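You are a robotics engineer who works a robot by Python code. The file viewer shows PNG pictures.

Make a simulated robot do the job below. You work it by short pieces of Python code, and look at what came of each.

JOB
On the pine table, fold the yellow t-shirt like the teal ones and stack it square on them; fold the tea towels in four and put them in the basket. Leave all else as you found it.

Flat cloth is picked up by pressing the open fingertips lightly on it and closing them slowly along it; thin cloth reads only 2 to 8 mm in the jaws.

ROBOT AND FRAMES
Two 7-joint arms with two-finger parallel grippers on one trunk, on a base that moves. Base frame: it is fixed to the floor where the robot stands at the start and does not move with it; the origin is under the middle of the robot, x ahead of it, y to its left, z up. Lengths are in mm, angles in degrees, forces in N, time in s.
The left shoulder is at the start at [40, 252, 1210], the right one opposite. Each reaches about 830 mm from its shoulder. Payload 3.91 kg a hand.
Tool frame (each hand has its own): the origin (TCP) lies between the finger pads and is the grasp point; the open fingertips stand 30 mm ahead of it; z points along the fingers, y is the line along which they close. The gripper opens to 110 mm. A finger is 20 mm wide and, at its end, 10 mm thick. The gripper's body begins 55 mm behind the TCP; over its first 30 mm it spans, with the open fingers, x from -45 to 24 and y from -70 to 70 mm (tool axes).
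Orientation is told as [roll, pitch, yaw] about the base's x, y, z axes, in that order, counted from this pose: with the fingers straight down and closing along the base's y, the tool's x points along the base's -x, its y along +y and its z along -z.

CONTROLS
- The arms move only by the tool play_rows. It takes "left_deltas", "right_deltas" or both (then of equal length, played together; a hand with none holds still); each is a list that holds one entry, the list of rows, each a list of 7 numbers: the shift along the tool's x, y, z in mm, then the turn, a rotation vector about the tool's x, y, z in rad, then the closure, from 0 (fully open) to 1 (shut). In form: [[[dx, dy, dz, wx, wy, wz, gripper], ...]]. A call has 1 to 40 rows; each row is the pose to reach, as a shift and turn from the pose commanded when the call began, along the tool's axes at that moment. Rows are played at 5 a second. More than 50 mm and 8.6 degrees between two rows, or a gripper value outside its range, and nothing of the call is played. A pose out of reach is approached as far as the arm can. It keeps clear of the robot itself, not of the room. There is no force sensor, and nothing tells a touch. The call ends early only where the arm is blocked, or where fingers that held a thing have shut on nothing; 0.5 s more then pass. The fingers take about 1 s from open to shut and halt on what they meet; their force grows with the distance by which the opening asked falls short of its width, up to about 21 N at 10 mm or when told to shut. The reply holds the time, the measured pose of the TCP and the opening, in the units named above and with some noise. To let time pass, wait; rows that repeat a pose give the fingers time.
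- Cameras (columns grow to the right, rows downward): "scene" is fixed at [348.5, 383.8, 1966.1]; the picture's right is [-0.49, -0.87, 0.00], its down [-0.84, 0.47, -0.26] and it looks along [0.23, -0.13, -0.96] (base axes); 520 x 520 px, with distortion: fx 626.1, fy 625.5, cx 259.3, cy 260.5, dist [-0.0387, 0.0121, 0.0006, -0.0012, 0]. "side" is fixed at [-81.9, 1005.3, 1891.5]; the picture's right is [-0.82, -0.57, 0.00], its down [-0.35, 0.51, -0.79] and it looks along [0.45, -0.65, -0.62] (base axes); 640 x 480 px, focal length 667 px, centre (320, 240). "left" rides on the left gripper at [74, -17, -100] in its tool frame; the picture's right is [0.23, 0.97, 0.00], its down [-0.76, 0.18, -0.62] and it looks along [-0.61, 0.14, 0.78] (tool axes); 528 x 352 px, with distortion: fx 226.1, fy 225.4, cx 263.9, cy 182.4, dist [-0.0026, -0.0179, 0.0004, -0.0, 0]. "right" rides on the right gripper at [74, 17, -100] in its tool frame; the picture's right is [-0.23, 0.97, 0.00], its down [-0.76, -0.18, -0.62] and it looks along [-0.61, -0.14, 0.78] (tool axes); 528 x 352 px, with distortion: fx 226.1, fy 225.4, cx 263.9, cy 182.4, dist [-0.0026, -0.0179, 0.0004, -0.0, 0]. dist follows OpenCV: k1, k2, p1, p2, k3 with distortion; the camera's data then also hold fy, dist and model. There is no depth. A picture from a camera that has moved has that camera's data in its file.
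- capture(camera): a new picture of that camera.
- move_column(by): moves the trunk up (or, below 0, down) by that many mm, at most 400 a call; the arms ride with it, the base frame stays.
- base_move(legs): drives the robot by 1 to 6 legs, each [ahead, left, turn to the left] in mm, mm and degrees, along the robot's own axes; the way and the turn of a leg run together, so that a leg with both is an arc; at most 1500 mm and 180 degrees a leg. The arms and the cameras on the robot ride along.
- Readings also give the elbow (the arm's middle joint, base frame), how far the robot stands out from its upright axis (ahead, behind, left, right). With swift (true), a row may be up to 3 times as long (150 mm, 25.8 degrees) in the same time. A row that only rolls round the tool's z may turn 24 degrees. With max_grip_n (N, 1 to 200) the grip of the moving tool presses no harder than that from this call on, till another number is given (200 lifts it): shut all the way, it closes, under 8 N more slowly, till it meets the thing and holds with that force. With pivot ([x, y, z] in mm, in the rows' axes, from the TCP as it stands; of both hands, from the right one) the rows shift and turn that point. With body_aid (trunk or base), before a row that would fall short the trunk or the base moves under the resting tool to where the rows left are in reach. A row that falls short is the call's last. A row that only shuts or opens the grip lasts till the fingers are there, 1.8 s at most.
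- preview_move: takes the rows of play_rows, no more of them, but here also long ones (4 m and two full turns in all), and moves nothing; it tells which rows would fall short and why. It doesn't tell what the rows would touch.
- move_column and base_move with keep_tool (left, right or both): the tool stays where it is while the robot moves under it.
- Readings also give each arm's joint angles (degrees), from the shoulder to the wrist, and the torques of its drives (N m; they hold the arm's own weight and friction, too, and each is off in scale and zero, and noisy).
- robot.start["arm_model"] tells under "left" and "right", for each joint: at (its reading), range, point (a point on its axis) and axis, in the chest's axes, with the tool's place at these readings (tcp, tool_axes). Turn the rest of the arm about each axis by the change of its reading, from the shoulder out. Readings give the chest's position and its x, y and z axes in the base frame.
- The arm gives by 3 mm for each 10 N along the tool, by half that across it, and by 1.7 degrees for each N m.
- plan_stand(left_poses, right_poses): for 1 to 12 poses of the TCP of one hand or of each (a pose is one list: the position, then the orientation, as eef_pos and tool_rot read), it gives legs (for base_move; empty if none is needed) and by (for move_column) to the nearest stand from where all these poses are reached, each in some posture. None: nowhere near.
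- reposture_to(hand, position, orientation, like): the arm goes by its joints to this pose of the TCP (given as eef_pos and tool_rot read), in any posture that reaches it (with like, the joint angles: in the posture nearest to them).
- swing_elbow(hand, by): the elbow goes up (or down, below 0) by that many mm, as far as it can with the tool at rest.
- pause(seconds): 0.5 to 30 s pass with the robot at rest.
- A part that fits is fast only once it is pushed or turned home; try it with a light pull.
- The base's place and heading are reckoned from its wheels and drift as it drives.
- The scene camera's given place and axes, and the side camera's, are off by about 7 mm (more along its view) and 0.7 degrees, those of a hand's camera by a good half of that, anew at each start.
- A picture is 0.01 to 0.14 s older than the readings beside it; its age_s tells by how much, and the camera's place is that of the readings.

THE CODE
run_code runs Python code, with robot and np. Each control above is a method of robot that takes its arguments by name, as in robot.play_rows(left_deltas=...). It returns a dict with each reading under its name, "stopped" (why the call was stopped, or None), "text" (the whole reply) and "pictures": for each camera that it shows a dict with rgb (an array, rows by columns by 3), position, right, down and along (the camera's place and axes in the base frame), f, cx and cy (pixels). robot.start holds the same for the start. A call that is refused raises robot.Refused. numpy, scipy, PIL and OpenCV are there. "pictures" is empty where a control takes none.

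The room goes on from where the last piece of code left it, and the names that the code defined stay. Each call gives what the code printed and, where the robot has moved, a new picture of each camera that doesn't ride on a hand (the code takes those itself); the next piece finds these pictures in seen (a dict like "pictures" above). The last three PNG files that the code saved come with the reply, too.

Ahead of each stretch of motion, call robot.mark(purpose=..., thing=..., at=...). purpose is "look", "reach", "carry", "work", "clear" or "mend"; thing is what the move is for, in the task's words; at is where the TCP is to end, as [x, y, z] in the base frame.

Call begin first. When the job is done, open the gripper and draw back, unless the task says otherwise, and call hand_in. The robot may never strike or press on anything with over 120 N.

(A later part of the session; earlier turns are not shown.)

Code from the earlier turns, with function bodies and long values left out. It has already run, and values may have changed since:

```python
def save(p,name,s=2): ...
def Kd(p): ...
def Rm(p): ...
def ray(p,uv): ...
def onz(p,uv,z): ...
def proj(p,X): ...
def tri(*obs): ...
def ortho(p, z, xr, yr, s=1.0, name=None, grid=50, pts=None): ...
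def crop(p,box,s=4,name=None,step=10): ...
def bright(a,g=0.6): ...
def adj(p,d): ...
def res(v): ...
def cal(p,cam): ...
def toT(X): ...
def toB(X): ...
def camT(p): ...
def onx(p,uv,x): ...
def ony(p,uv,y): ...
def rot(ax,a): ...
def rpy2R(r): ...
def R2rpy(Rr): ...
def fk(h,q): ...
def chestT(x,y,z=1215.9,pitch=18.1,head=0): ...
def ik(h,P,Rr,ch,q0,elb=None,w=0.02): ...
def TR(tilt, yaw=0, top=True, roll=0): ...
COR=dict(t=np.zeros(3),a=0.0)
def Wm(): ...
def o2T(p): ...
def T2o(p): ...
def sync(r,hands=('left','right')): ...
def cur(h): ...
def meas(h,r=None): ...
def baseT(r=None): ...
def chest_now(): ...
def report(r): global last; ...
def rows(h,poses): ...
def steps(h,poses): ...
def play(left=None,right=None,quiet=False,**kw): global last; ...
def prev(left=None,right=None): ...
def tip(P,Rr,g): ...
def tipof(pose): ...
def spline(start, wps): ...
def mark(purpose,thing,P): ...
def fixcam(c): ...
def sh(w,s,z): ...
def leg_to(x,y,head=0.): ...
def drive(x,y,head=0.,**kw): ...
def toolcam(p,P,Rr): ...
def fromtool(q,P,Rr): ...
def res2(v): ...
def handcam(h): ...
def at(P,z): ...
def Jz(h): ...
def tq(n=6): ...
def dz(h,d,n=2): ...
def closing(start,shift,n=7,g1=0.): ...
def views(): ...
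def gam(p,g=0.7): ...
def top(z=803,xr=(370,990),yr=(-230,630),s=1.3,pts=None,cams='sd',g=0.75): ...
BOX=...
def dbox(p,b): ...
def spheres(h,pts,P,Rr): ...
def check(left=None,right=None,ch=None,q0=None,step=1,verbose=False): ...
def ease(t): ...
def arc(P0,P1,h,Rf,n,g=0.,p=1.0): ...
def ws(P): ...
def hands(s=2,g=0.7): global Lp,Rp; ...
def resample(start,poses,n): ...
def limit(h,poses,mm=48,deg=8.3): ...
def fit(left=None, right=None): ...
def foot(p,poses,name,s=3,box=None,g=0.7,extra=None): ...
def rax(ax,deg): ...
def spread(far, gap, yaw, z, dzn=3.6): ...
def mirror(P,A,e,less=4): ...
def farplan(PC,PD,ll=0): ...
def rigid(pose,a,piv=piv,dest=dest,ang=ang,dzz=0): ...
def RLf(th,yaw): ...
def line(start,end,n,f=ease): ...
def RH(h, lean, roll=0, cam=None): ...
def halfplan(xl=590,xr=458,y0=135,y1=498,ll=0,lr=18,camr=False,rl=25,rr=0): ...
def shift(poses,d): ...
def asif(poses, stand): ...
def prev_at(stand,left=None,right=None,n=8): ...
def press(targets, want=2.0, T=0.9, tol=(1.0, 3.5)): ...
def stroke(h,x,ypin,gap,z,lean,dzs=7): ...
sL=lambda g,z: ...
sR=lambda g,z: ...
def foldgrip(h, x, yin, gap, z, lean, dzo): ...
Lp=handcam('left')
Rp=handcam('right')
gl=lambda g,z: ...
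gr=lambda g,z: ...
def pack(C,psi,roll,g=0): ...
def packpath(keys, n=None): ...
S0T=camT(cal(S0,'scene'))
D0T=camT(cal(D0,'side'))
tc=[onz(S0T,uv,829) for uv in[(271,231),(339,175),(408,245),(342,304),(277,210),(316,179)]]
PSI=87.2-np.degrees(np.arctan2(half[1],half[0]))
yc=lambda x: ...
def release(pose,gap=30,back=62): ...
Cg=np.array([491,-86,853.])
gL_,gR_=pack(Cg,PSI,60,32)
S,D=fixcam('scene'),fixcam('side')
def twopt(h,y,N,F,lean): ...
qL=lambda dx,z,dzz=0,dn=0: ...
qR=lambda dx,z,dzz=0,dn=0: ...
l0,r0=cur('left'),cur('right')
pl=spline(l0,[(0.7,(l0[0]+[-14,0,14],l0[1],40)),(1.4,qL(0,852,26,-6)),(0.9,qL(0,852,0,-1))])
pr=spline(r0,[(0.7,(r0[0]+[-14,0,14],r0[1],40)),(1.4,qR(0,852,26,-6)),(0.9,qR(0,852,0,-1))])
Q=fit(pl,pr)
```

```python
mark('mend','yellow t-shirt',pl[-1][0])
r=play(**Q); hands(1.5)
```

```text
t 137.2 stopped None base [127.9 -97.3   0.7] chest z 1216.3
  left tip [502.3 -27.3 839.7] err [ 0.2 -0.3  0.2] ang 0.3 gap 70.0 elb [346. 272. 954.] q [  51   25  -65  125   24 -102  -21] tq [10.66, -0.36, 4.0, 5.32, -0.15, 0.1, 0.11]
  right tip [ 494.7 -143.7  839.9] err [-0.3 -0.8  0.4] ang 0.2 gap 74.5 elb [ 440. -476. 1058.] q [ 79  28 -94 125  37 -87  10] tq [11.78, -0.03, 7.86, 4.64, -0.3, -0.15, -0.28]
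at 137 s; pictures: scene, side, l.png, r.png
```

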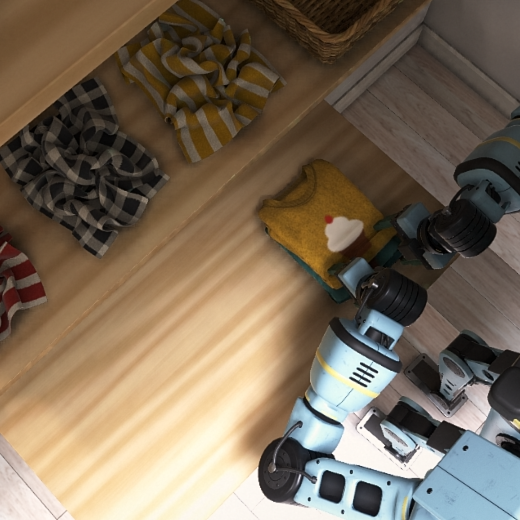

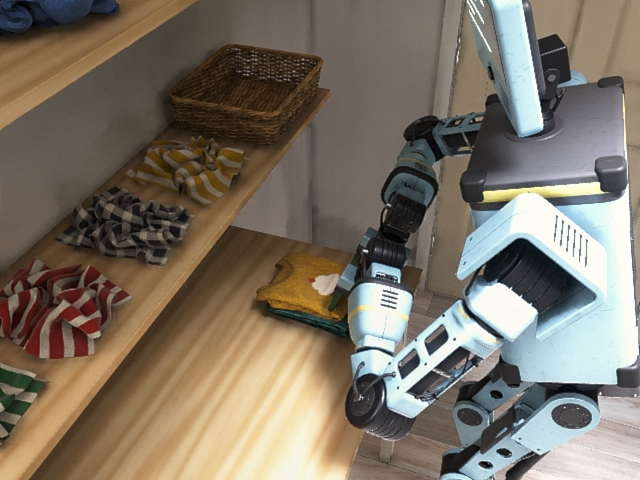

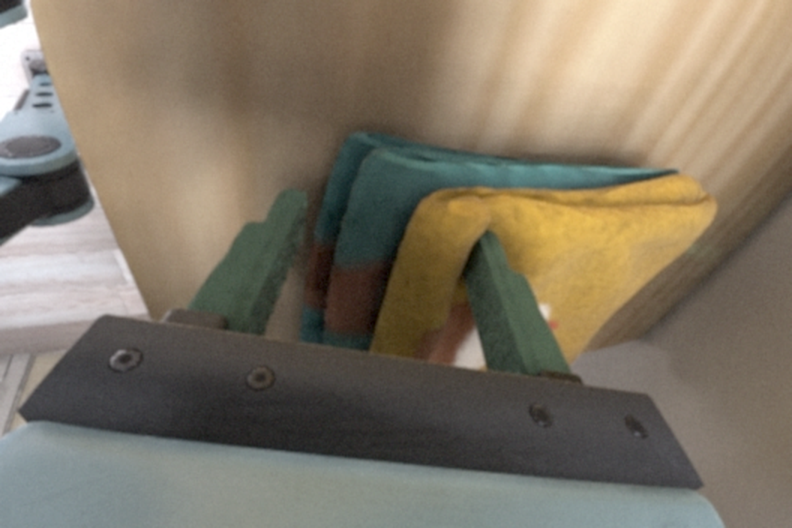

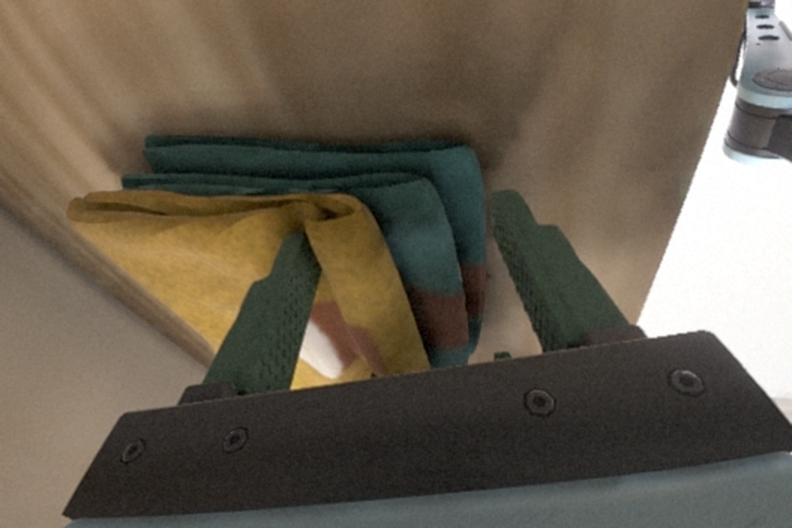

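```python
A=np.linspace(0,1,9)[1:]
pl=[qL(-30*a,852-2*min(1,3*a),0,-1+3*min(1,3*a)) for a in A]; pr=[qR(-31*a,852-2*min(1,3*a),0,-1+3*min(1,3*a)) for a in A]
r=play(pl,pr); hands(1.5)
S=fixcam('scene'); ortho(gam(S,0.6),829,(420,760),(-230,40),3,'a.png',grid=20,pts=tc);
```

```text
t 139.3 stopped None base [127.9 -97.3   0.7] chest z 1216.1
  left tip [489.  -26.9 839. ] err [0.5 0.1 0.5] ang 0.2 gap 40.8 elb [322. 287. 946.] q [ 47  28 -74 131   4 -98 -16] tq [8.23, 0.71, 2.52, 5.75, -0.24, 0.04, 0.13]
  right tip [ 481.1 -143.5  838.4] err [ 0.1 -0.5 -0.1] ang 0.2 gap 41.1 elb [ 436. -463. 1041.] q [  76   26 -103  130   17  -95   18] tq [9.46, -0.57, 6.84, 5.3, -0.23, -0.23, -0.32]
at 139 s; pictures: scene, side, l.png, r.png, a.png
```

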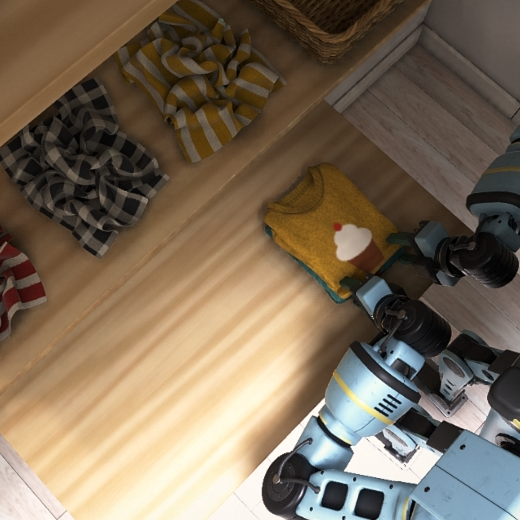

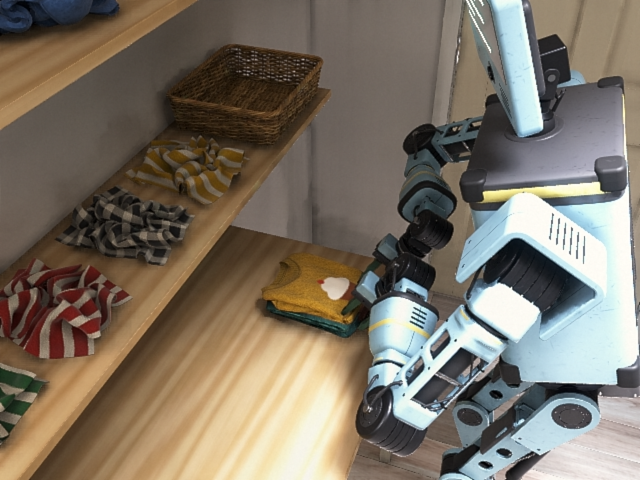

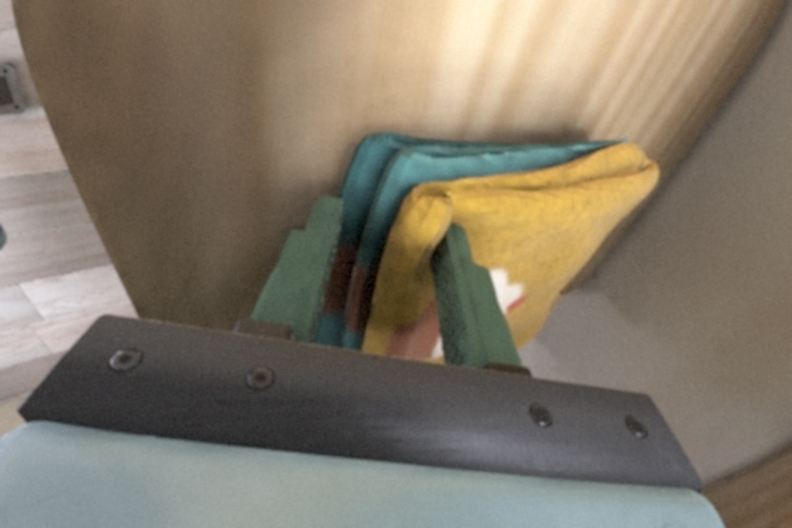

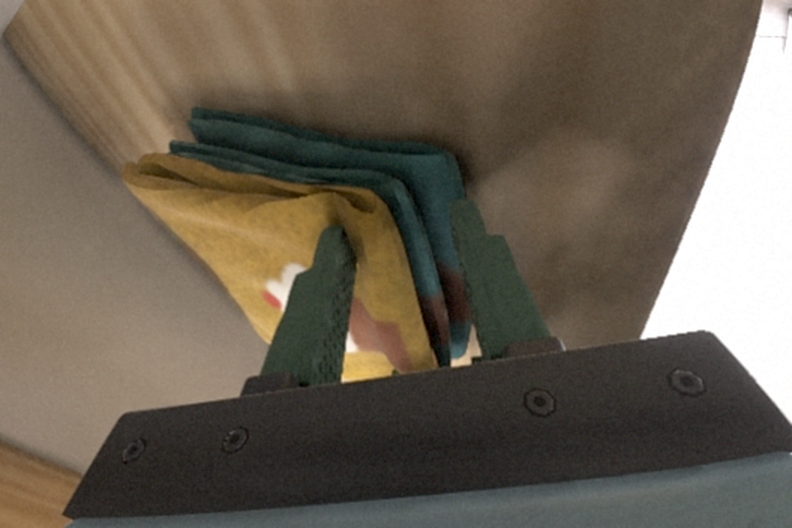

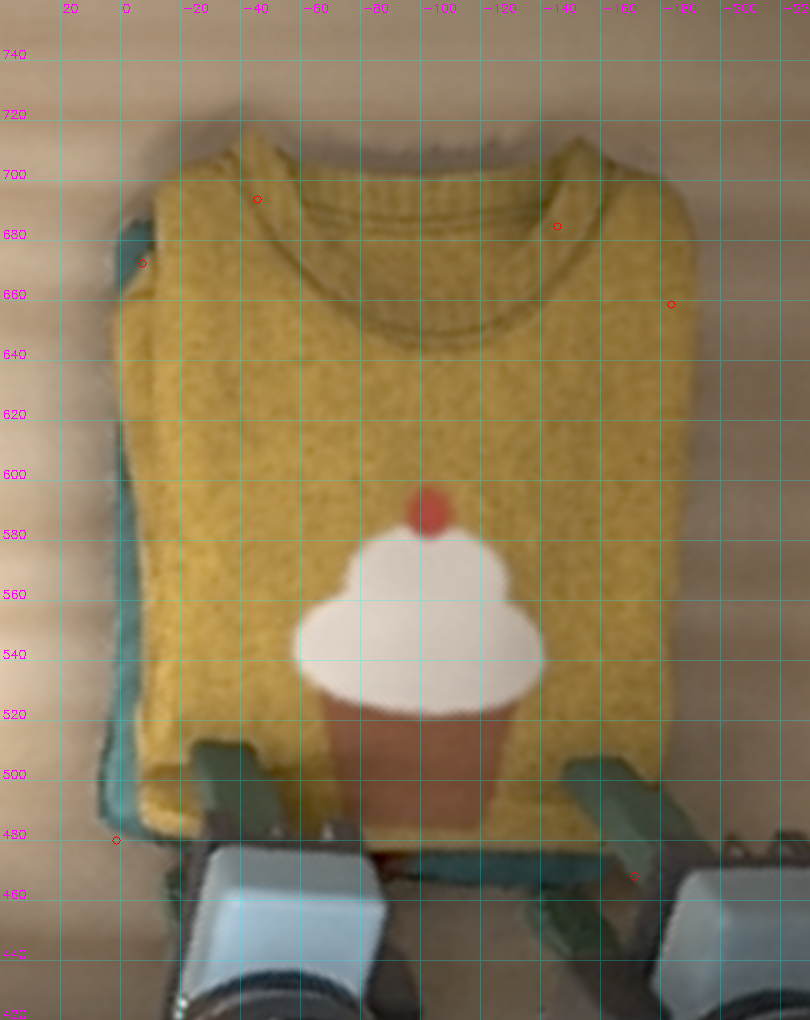

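```python
pl=[qL(-30-7*a,850,0,2-5*a) for a in (0.33,0.67,1)]; pr=[qR(-31-7*a,850,0,2-5*a) for a in (0.33,0.67,1)]
r=play(pl,pr,quiet=True)
l0,r0=cur('left'),cur('right')
pl=spline(l0,[(0.6,(l0[0]+[0,0,22],l0[1],l0[2]+6)),(1.2,tip((520,10,930),rot('z',75)@RH('left',-3,35,True),50))])
pr=spline(r0,[(0.6,(r0[0]+[0,0,22],r0[1],r0[2]+6)),(1.2,tip((520,-180,930),rot('z',100)@RH('right',7,35,False),50))])
mark('clear','yellow t-shirt',pl[-1][0])
r=play(pl,pr); hands(1.2)
S,D=fixcam('scene'),fixcam('side'); ortho(gam(S,0.6),845,(420,760),(-230,40),3,'a.png',grid=20,pts=tc);
```

```text
t 142.8 stopped None base [127.8 -97.3   0.7] chest z 1216.2
  left tip [520.1   9.8 929.8] err [ 0.  -0.3 -0.2] ang 0.2 gap 49.3 elb [ 351.  338. 1001.] q [ 57  37 -62 140  26 -96 -29] tq [10.48, 1.51, 4.72, 4.26, -0.45, 0.23, 0.13]
  right tip [ 519.9 -180.3  930.2] err [-0.2 -0.3  0.1] ang 0.2 gap 49.6 elb [ 434. -535. 1120.] q [ 89  40 -95 140  32 -84   1] tq [11.35, 0.96, 7.88, 3.55, -0.69, -0.16, -0.26]
at 143 s; pictures: scene, side, l.png, r.png, a.png
```

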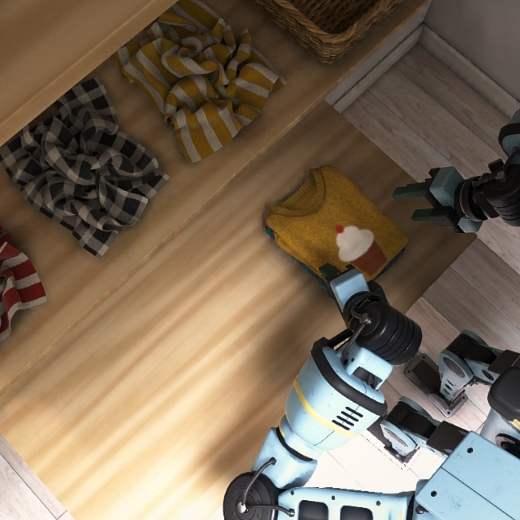

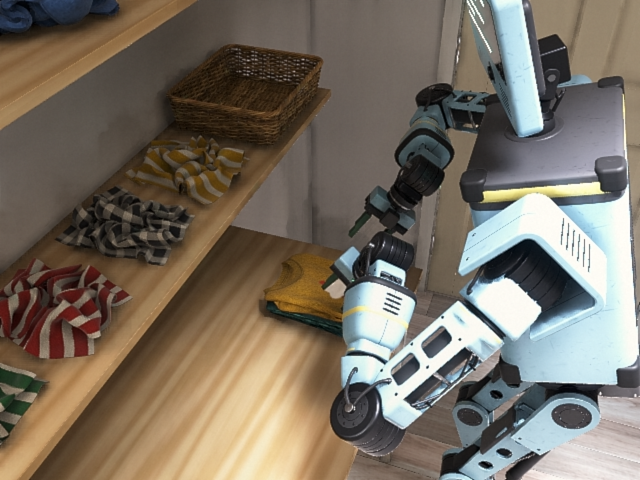

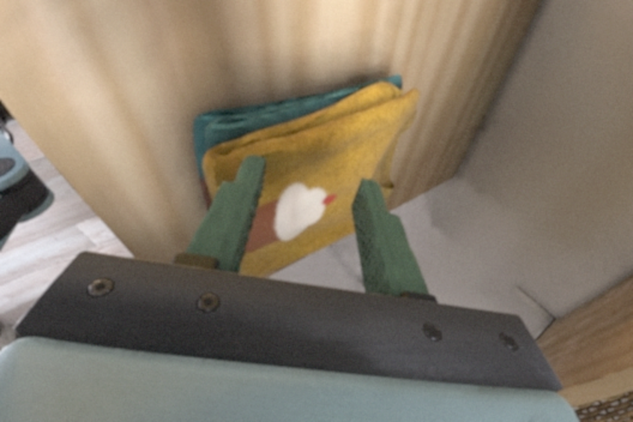

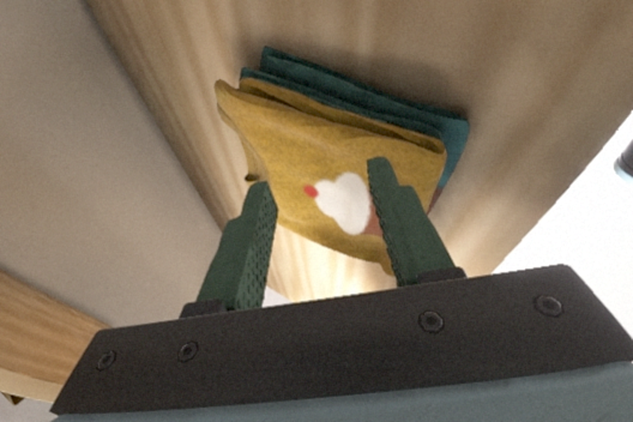

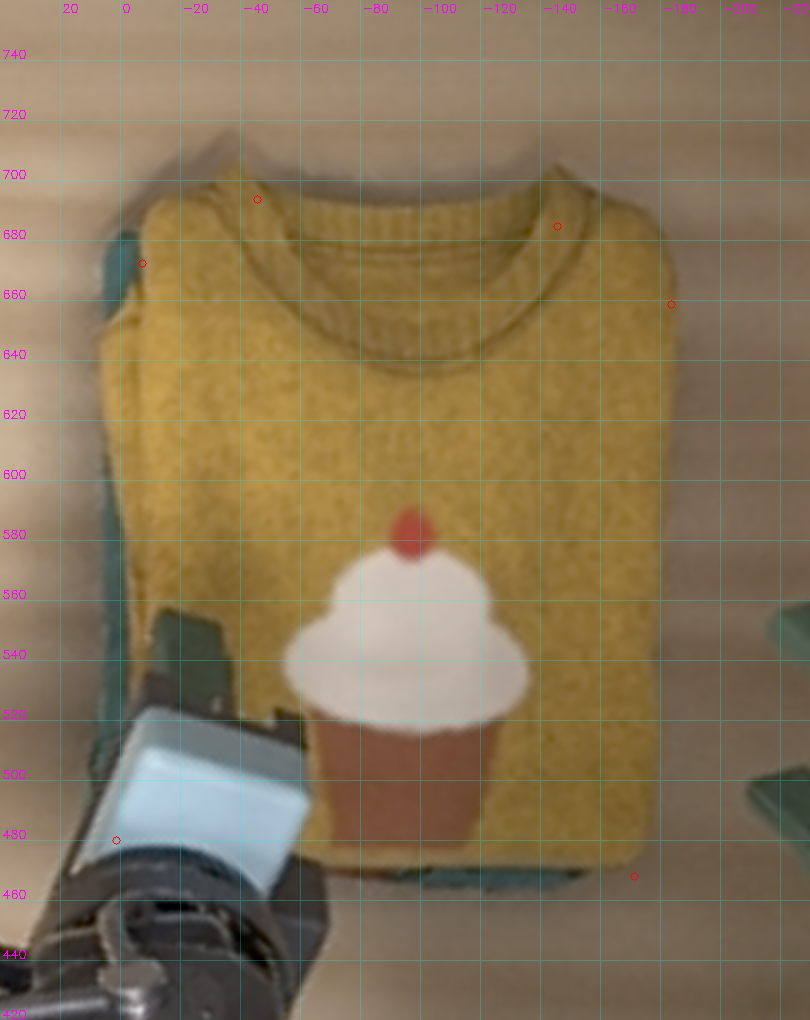

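```python
def avgcam(c,n=6):
    ps=[fixcam(c) for i in range(n)]; p=dict(ps[0]); p['rgb']=np.mean([q['rgb'] for q in ps],0).round().astype(np.uint8); return p
S,D=avgcam('scene'),avgcam('side')
ortho(gam(S,0.55),1158,(700,1000),(-150,300),3,'a.png',grid=50)
crop(gam(D,0.55)['rgb'],(40,120,270,280),6,'b.png')
crop(gam(D,0.6)['rgb'],(0,240,150,460),5,'c.png');
```

```text
at 143 s; pictures: a.png, b.png, c.png
```

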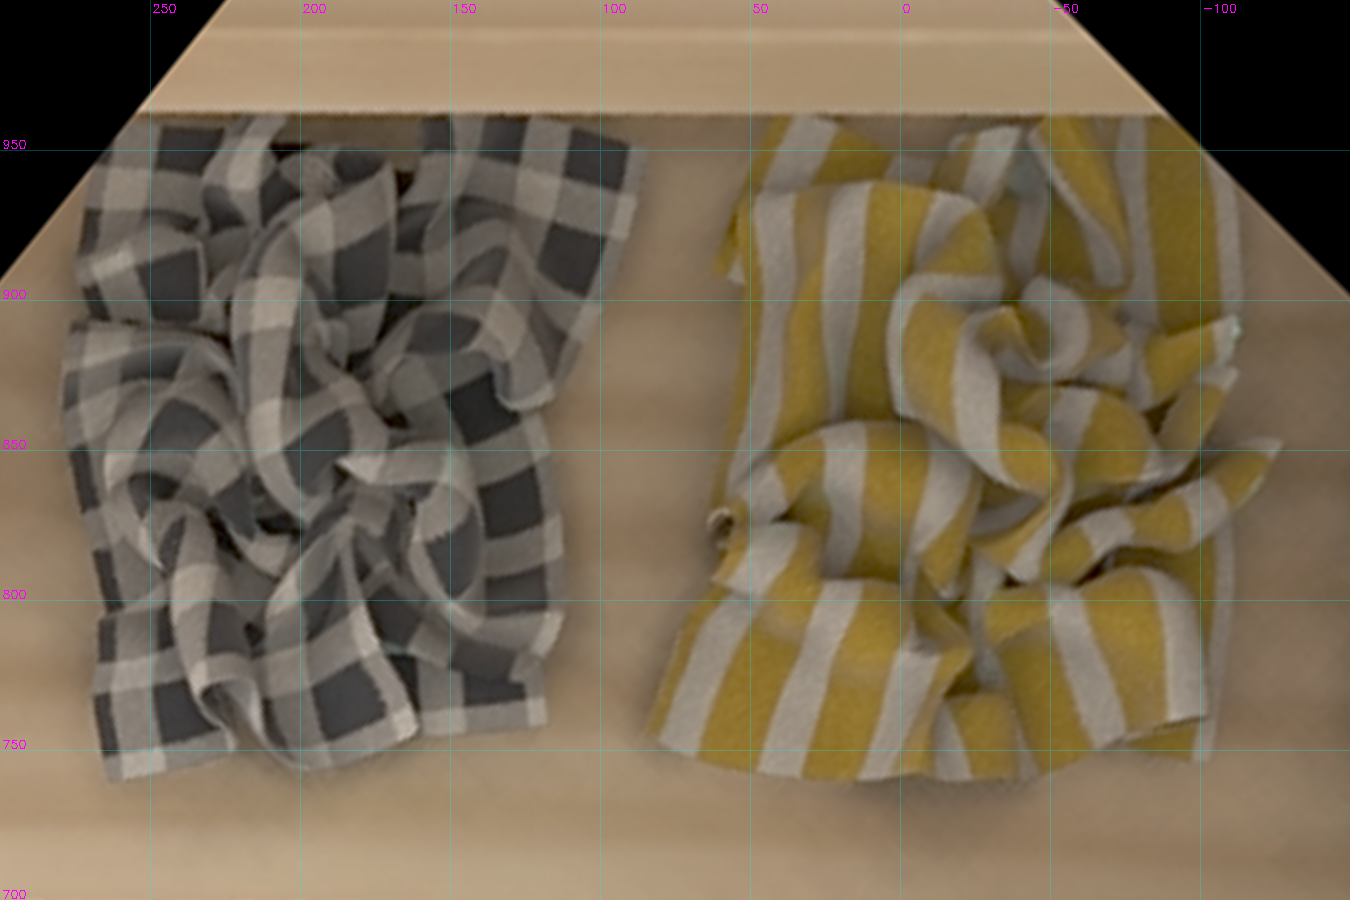

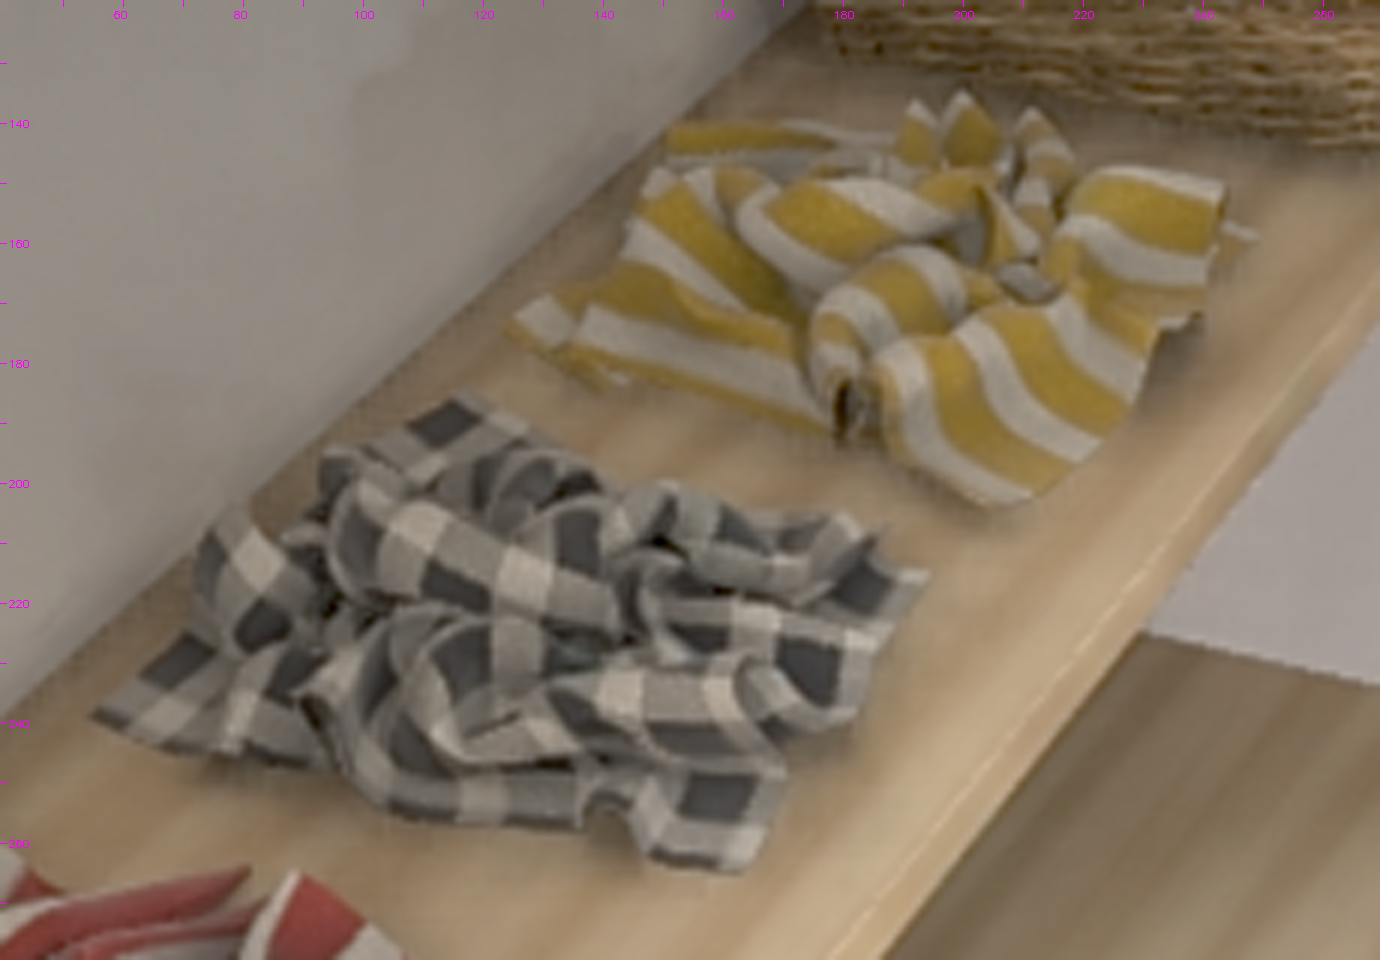

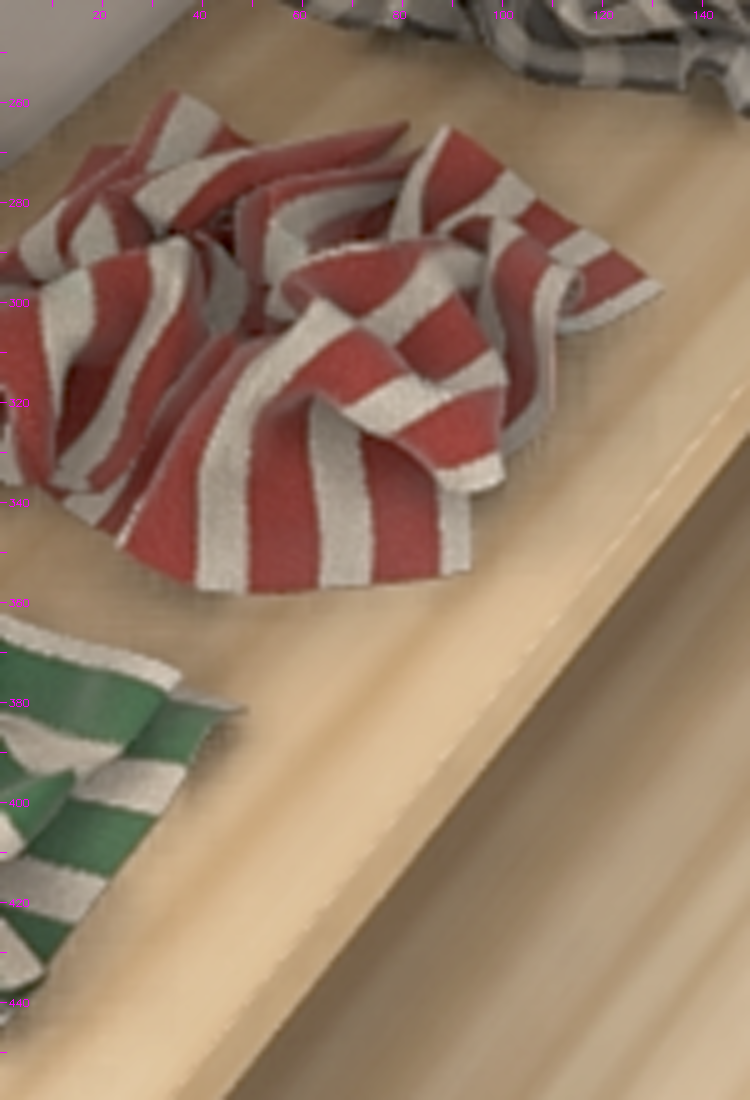

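```python
def GX(h,yaw=0,roll=0,lean=0):
    # closing along x (turned by yaw), camera outward; roll: body toward the robot; lean: body outward
    s=1 if h=='left' else -1
    return rot('z',yaw)@rot('y',-roll)@rax([1,0,0],-s*lean)@TR(0,90*s)
BOX['basket']=((700,-470,1150),(975,-148,1246))
hL=tip((768,58,1200),GX('left',-15),30); hR=tip((762,-88,1212),GX('right',0),30)
b=baseT()
for st in((170,-15,0),(195,-15,0)):
    l0,r0=[(P+[st[0]-b[0],st[1]-b[1],0],Rr,g) for P,Rr,g in(cur('left'),cur('right'))]
    pl=spline(l0,[(1.6,tip((610,80,1170),GX('left',-12,22),36)),(0.8,tip((690,66,1218),GX('left',-15,8),30)),(1.0,hL)])
    pr=spline(r0,[(1.6,tip((610,-100,1170),GX('right',4,22),36)),(0.8,tip((690,-92,1226),GX('right',0,8),30)),(1.0,hR)])
    check(pl,pr,ch=chestT(st[0],st[1])); print(prev_at(st,pl,pr,n=1))
```

```text
left ikerr 0.0 {'shelf': (101, 'body', 4), 'upper': (73, 'wrist', 12), 'wall': (135, 'body', 16), 'table': (145, 'fore', 0), 'basket': (159, 'body', 16)} qmin [  58.    1.  -70.   39.   28. -115.  -66.] qmax [122.  37. -50. 141.  88. -98. -18.]
right ikerr 0.0 {'shelf': (99, 'body', 4), 'upper': (65, 'wrist', 12), 'wall': (137, 'body', 16), 'table': (170, 'body', 0), 'basket': (69, 'body', 16)} qmin [  91.    2.  -94.   40.   35. -113.  -50.] qmax [125.  39. -70. 139.  93. -84.   0.]
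arm-arm (37, 'wrist', 'wrist', 16)
every row is in reach
left ikerr 0.0 {'shelf': (89, 'body', 3), 'upper': (73, 'wrist', 12), 'wall': (135, 'body', 16), 'table': (145, 'fore', 0), 'basket': (159, 'body', 16)} qmin [  58.    6.  -70.   52.   28. -115.  -57.] qmax [121.  37. -51. 141.  91. -98. -14.]
right ikerr 0.0 {'shelf': (87, 'body', 4), 'upper': (65, 'wrist', 12), 'wall': (137, 'body', 16), 'table': (170, 'body', 0), 'basket': (68, 'fore', 16)} qmin [  91.    7.  -94.   53.   35. -114.  -41.] qmax [124.  39. -69. 140.  95. -84.   0.]
arm-arm (37, 'wrist', 'wrist', 16)
every row is in reach
at 143 s; pictures: scene, side
```

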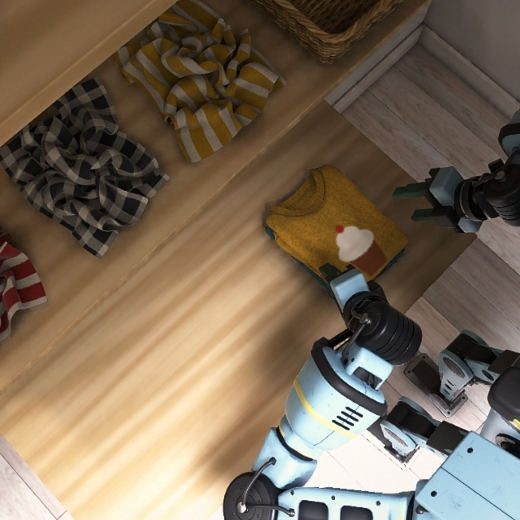

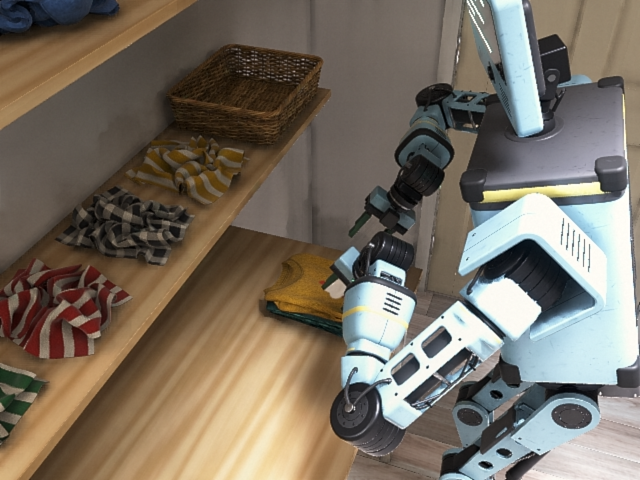

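```python
mark('reach','yellow striped tea towel',hL[0])
r=drive(188,-5,0)
pl=spline(cur('left'),[(1.7,tip((615,84,1170),GX('left',-12,22),36)),(0.8,tip((690,68,1218),GX('left',-15,8),30)),(1.0,hL)])
pr=spline(cur('right'),[(1.7,tip((615,-96,1170),GX('right',4,22),36)),(0.8,tip((690,-92,1226),GX('right',0,8),30)),(1.0,hR)])
r=play(**fit(pl,pr)); hands(2,0.6)
```

```text
leg [60.7 91.9 -0.7]
t 144.6 stopped None base [185.6  -8.1  -0.3] chest z 1216.5
  left tip [580.7  95.  929.9] err [0. 0. 0.] ang 0.0 gap 49.3 elb [ 417.  425. 1001.] q [ 57  37 -62 140  26 -96 -29] tq [10.77, 2.2, 4.67, 4.22, -0.47, 0.4, 0.08]
  right tip [577.4 -95.6 930.3] err [0. 0. 0.] ang 0.0 gap 49.6 elb [ 485. -450. 1120.] q [ 89  40 -95 140  32 -84   1] tq [10.84, 0.86, 7.79, 3.67, -0.57, -0.14, -0.3]
t 148.6 stopped None base [185.7  -8.   -0.3] chest z 1216.3
  left tip [ 767.7   56.7 1199.7] err [-0.2 -1.5 -0.3] ang 0.4 gap 29.2 elb [ 543.  242. 1321.] q [ 127    5  -85   48  100 -108  -60] tq [19.84, 1.93, 4.54, -0.45, -0.12, 0.09, 0.15]
  right tip [ 761.7  -89.1 1212.2] err [-0.3 -1.1  0.2] ang 0.0 gap 31.6 elb [ 536. -276. 1334.] q [ 130    8  -88   51  104 -107  -45] tq [18.97, 1.86, 7.07, -0.13, -0.05, -0.05, -0.24]
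at 149 s; pictures: scene, side, l.png, r.png
```

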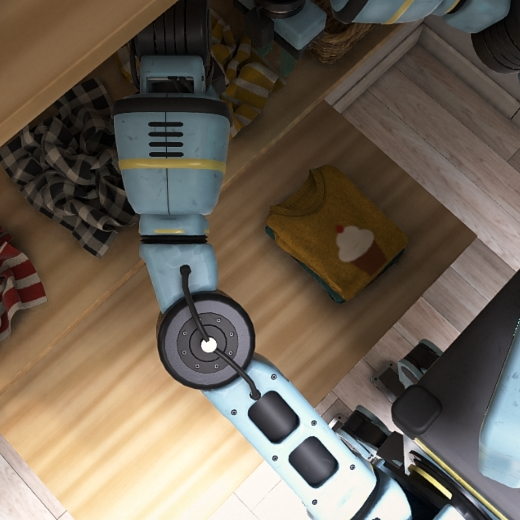

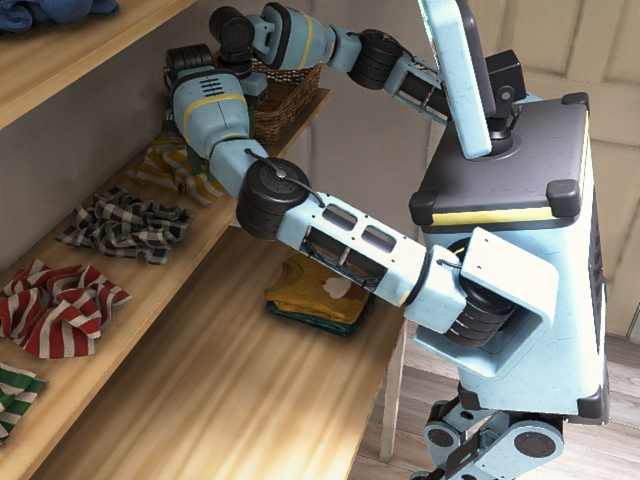

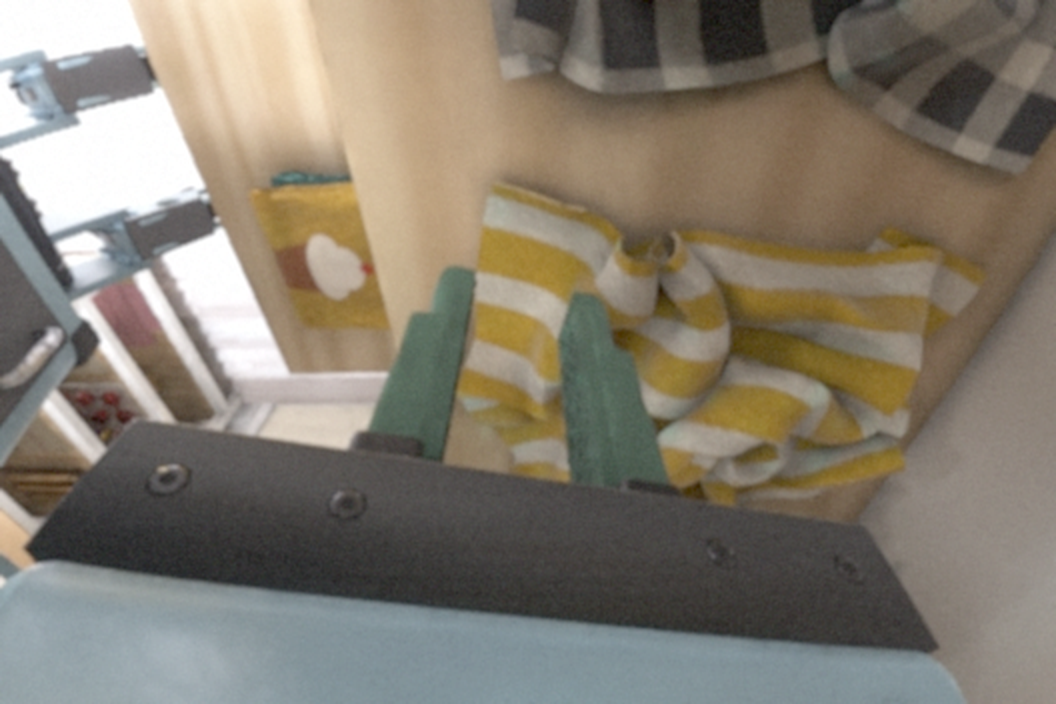

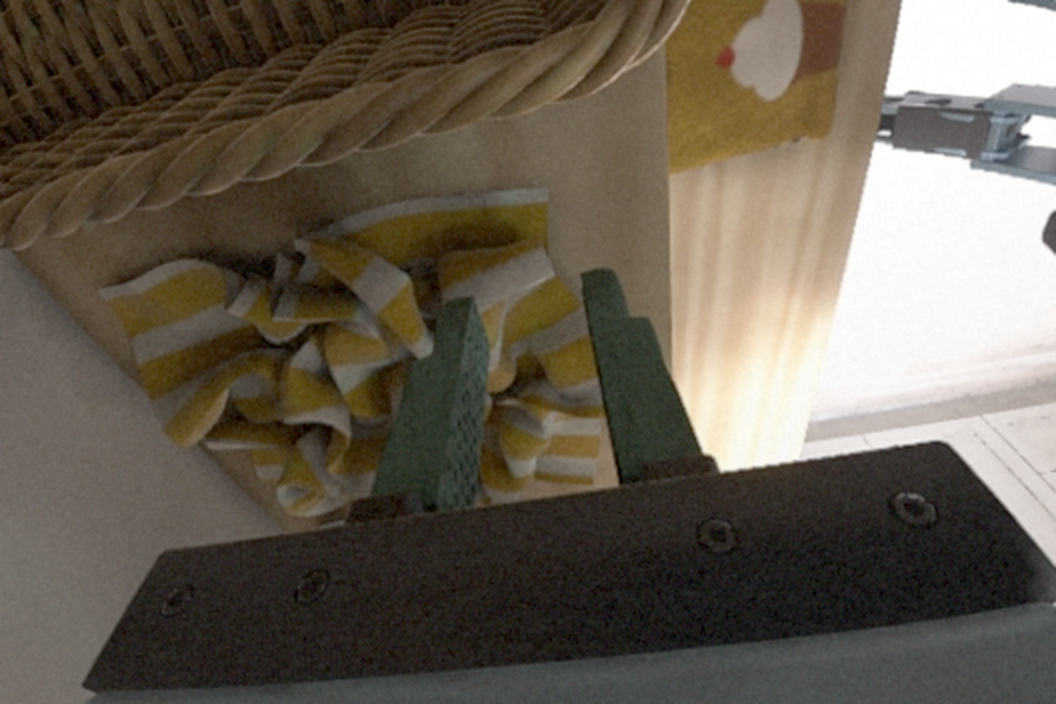

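```python
ZS=1153
print('left corner',onz(Lp,(247.3,91.3),ZS).round(1),onz(S0T,(192.4,162.4),ZS).round(1),tri((Lp,(247.3,91.3)),(S0T,(192.4,162.4))))
print('black corner',onz(Lp,(251.5,39.5),ZS).round(1),onz(S0T,(169.1,177.4),ZS).round(1))
print('right corner',onz(Rp,(273,93.8),ZS).round(1),onz(S0T,(286.2,83.3),ZS).round(1))
uv=proj(S0T,(761,-102,1158))[0]; print('crest',tri((Rp,(270,124)),(S0T,uv),(D0T,(243,150))))
print('far right',onz(Rp,(49.5,145),ZS).round(),'far left',onz(Lp,(491,135),ZS).round())
print('shelf edge',onz(Rp,(335,150),ZS).round(1),onz(Lp,(180,115),ZS).round(1),onz(S0T,(250,197),ZS))
ortho(gam(Rp,0.5),ZS+2,(700,900),(-150,30),5,'ro.png',grid=20); ortho(gam(Lp,0.7),ZS+2,(700,900),(-30,150),5,'lo.png',grid=20);
```

```text
left corner [ 758.6   83.  1153. ] [ 754.3   79.3 1153. ] (array([ 757.8,   78.5, 1143.3]), [1.6, 1.6])
black corner [ 764.3  116.6 1153. ] [ 760.9  117.8 1153. ]
right corner [ 751.2 -107.8 1153. ] [ 748.3 -104.1 1153. ]
crest (array([ 756.1,  -93.8, 1177.2]), [1.2, 2.6, 1.6])
far right [ 962. -110. 1153.] far left [ 967.   40. 1153.]
shelf edge [ 704.7  -44.4 1153. ] [ 702.3   66.6 1153. ] [ 660.50661186   58.96805669 1153.        ]
at 149 s; pictures: ro.png, lo.png
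```

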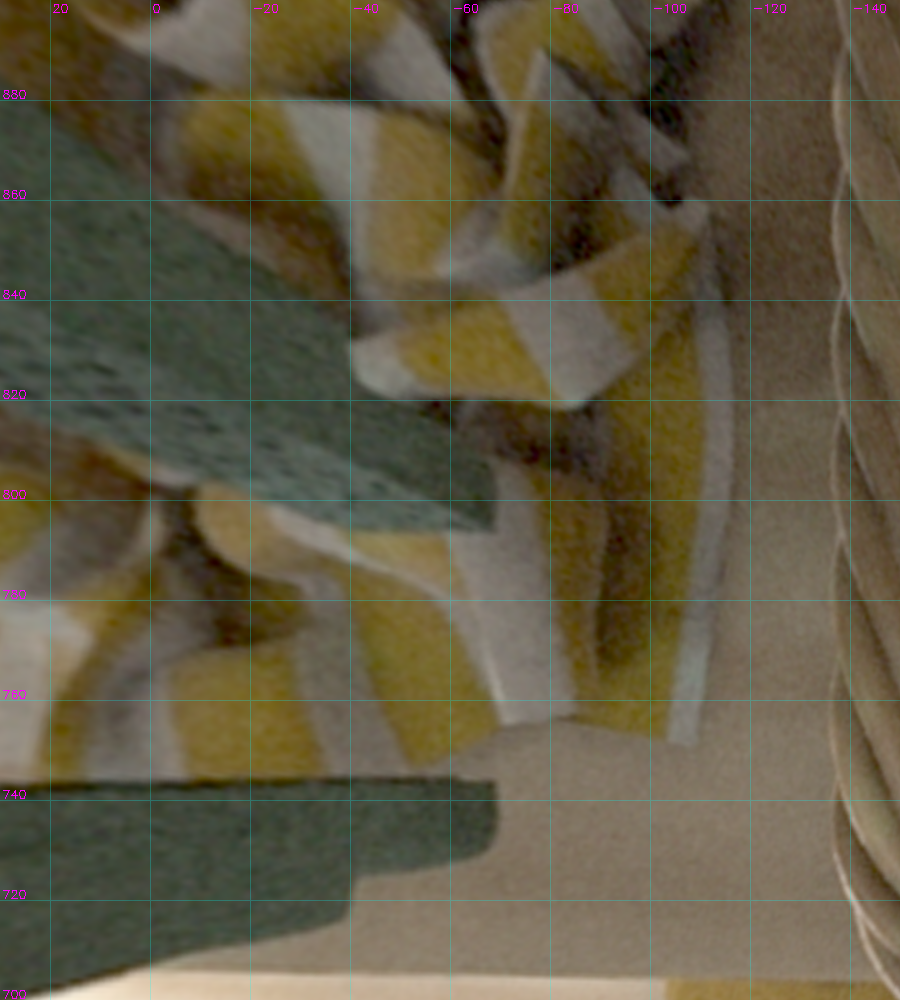

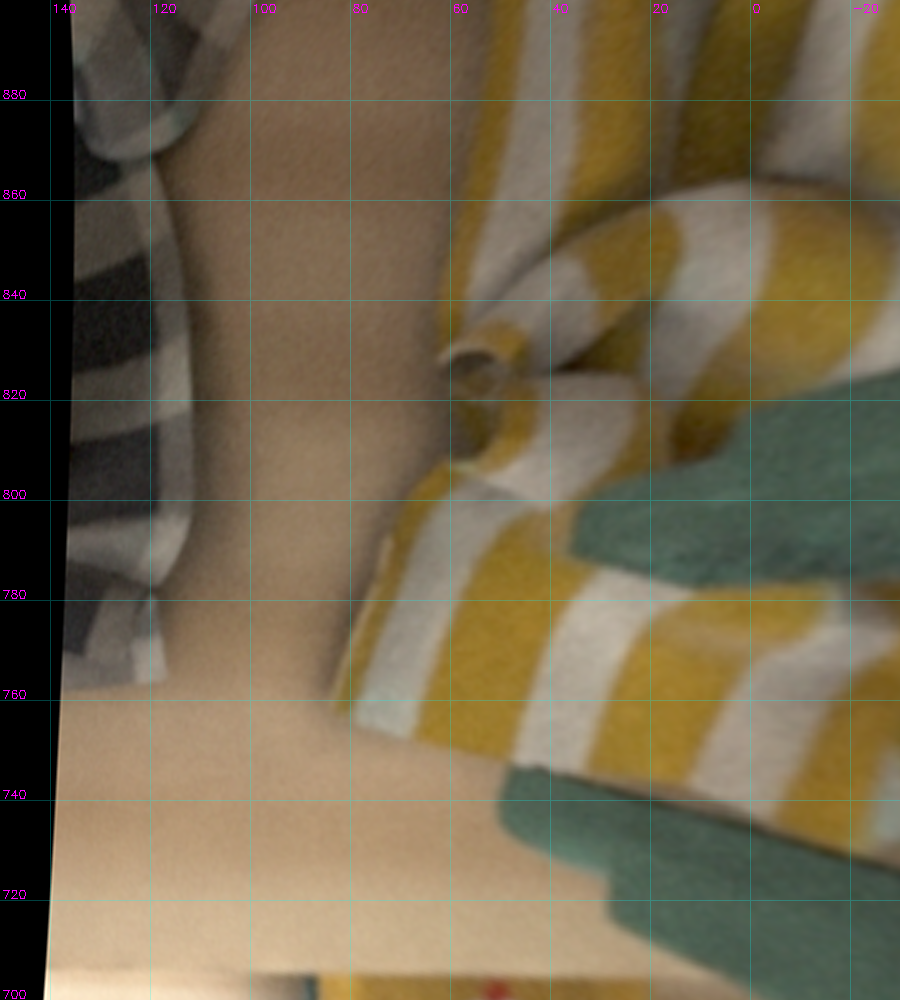

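```python
COR['t']=COR['t']+np.array([-3.5,0,0.])
RL_=GX('left',-17); RR_=GX('right',-6)
gl=np.array([768.5,58,0.]); gr=np.array([770,-111,0.])
pl=spline(cur('left'),[(0.8,tip(at(gl,1172),RL_,28)),(0.9,tip(at(gl,1151),RL_,28))])
pr=spline(cur('right'),[(0.8,tip(at(gr,1190),RR_,28)),(0.9,tip(at(gr,1151),RR_,28))])
check(pl,pr,step=2)
r=play(pl,pr); 
e={h:(meas(h)[0]-cur(h)[0])[2] for h in('left','right')}
hands(1.5,0.6)
```

```text
left ikerr 0.0 {'shelf': (73, 'body', 7), 'upper': (100, 'wrist', 1), 'wall': (135, 'body', 3), 'table': (380, 'upper', 7), 'basket': (146, 'body', 7)} qmin [ 122.    6.  -86.   49.   98. -107.  -60.] qmax [ 126.    8.  -85.   54.   99. -103.  -59.]
right ikerr 0.0 {'shelf': (73, 'body', 7), 'upper': (84, 'wrist', 1), 'wall': (128, 'body', 3), 'table': (381, 'upper', 7), 'basket': (9, 'body', 7)} qmin [ 124.    9.  -90.   51.  102. -107.  -43.] qmax [ 129.   13.  -88.   58.  103. -102.  -38.]
arm-arm (50, 'wrist', 'wrist', 0)
t 150.5 stopped None base [182.2  -8.   -0.3] chest z 1216.1
  left tip [ 768.5   57.3 1151.1] err [ 0.1 -0.8  0.1] ang 0.3 gap 29.2 elb [ 547.  258. 1298.] q [ 123    7  -87   54   99 -103  -59] tq [19.91, 1.18, 5.38, -0.67, -0.05, 0.03, 0.09]
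  right tip [ 769.8 -111.3 1150.9] err [-0.2 -0.3 -0.1] ang 0.0 gap 28.6 elb [ 540. -306. 1304.] q [ 125   13  -90   58  102 -101  -38] tq [19.15, 1.36, 7.79, -0.19, -0.02, -0.14, -0.27]
at 151 s; pictures: scene, side, l.png, r.png
```

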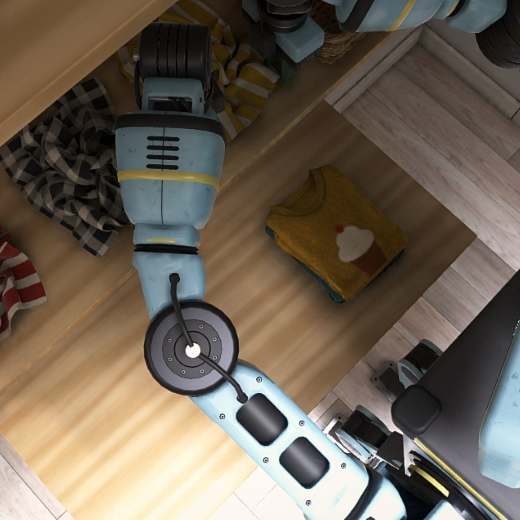

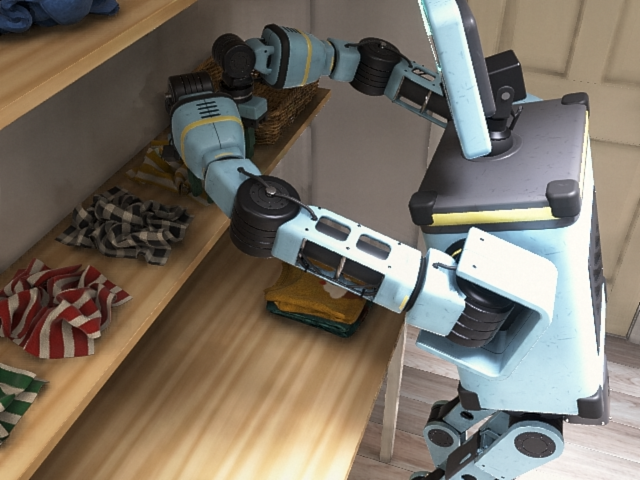

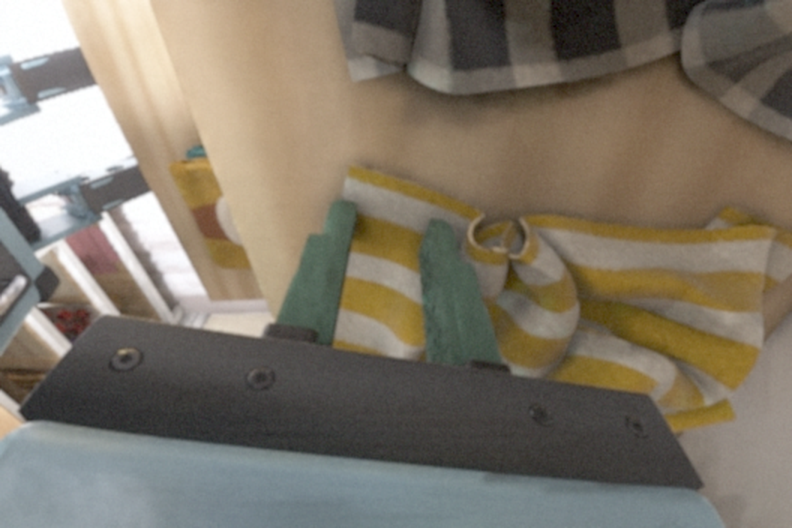

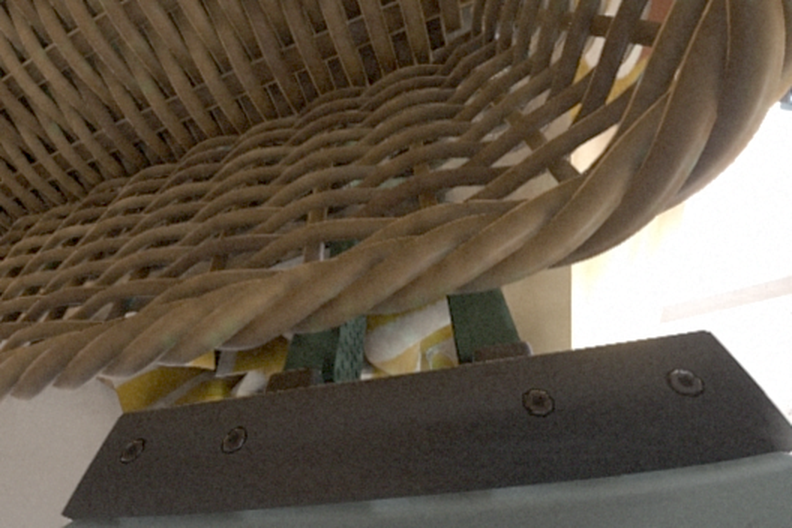

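```python
import time, inspect
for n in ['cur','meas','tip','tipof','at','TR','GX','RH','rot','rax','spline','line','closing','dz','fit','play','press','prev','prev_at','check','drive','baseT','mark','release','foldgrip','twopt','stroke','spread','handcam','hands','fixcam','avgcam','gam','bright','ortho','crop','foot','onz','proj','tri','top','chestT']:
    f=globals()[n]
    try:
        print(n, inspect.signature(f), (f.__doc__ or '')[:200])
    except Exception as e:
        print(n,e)
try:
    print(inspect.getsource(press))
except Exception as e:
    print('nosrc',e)
print(cur('left'))
print(cur('right'))
print(COR)
hands(2,0.7)
```

```text
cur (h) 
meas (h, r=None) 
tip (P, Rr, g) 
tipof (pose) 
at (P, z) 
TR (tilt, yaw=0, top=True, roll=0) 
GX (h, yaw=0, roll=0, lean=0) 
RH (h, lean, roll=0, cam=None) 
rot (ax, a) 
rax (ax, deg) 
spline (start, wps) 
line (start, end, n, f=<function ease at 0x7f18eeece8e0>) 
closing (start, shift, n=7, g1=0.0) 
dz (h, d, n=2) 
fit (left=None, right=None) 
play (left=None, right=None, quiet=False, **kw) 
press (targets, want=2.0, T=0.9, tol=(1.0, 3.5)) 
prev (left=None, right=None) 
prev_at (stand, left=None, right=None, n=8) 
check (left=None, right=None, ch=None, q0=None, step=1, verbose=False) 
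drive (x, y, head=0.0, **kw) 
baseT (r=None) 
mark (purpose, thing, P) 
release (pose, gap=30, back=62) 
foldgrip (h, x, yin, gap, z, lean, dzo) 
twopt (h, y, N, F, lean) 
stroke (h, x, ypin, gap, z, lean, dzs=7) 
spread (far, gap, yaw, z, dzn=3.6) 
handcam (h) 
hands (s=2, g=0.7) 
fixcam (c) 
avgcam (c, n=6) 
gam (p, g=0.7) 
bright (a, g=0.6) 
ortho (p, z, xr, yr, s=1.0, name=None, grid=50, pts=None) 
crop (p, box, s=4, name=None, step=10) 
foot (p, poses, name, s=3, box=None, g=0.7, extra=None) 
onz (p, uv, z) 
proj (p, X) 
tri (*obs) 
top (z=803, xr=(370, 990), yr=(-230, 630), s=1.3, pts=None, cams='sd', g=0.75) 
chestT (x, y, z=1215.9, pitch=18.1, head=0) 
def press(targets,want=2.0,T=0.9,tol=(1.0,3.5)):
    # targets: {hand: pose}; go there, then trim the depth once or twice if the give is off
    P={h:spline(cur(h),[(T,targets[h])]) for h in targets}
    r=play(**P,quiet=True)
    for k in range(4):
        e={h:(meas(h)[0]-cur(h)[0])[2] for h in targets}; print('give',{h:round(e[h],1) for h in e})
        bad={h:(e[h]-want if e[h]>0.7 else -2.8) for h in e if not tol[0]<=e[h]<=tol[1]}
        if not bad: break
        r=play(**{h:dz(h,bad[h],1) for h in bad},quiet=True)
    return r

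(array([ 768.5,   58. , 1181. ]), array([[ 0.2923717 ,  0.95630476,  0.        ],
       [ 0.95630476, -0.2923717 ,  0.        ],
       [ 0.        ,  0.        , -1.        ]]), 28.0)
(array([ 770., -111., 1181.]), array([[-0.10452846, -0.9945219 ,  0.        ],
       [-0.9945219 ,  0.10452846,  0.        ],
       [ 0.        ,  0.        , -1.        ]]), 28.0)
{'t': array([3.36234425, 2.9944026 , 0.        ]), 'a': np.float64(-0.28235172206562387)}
at 151 s; pictures: l.png, r.png
```

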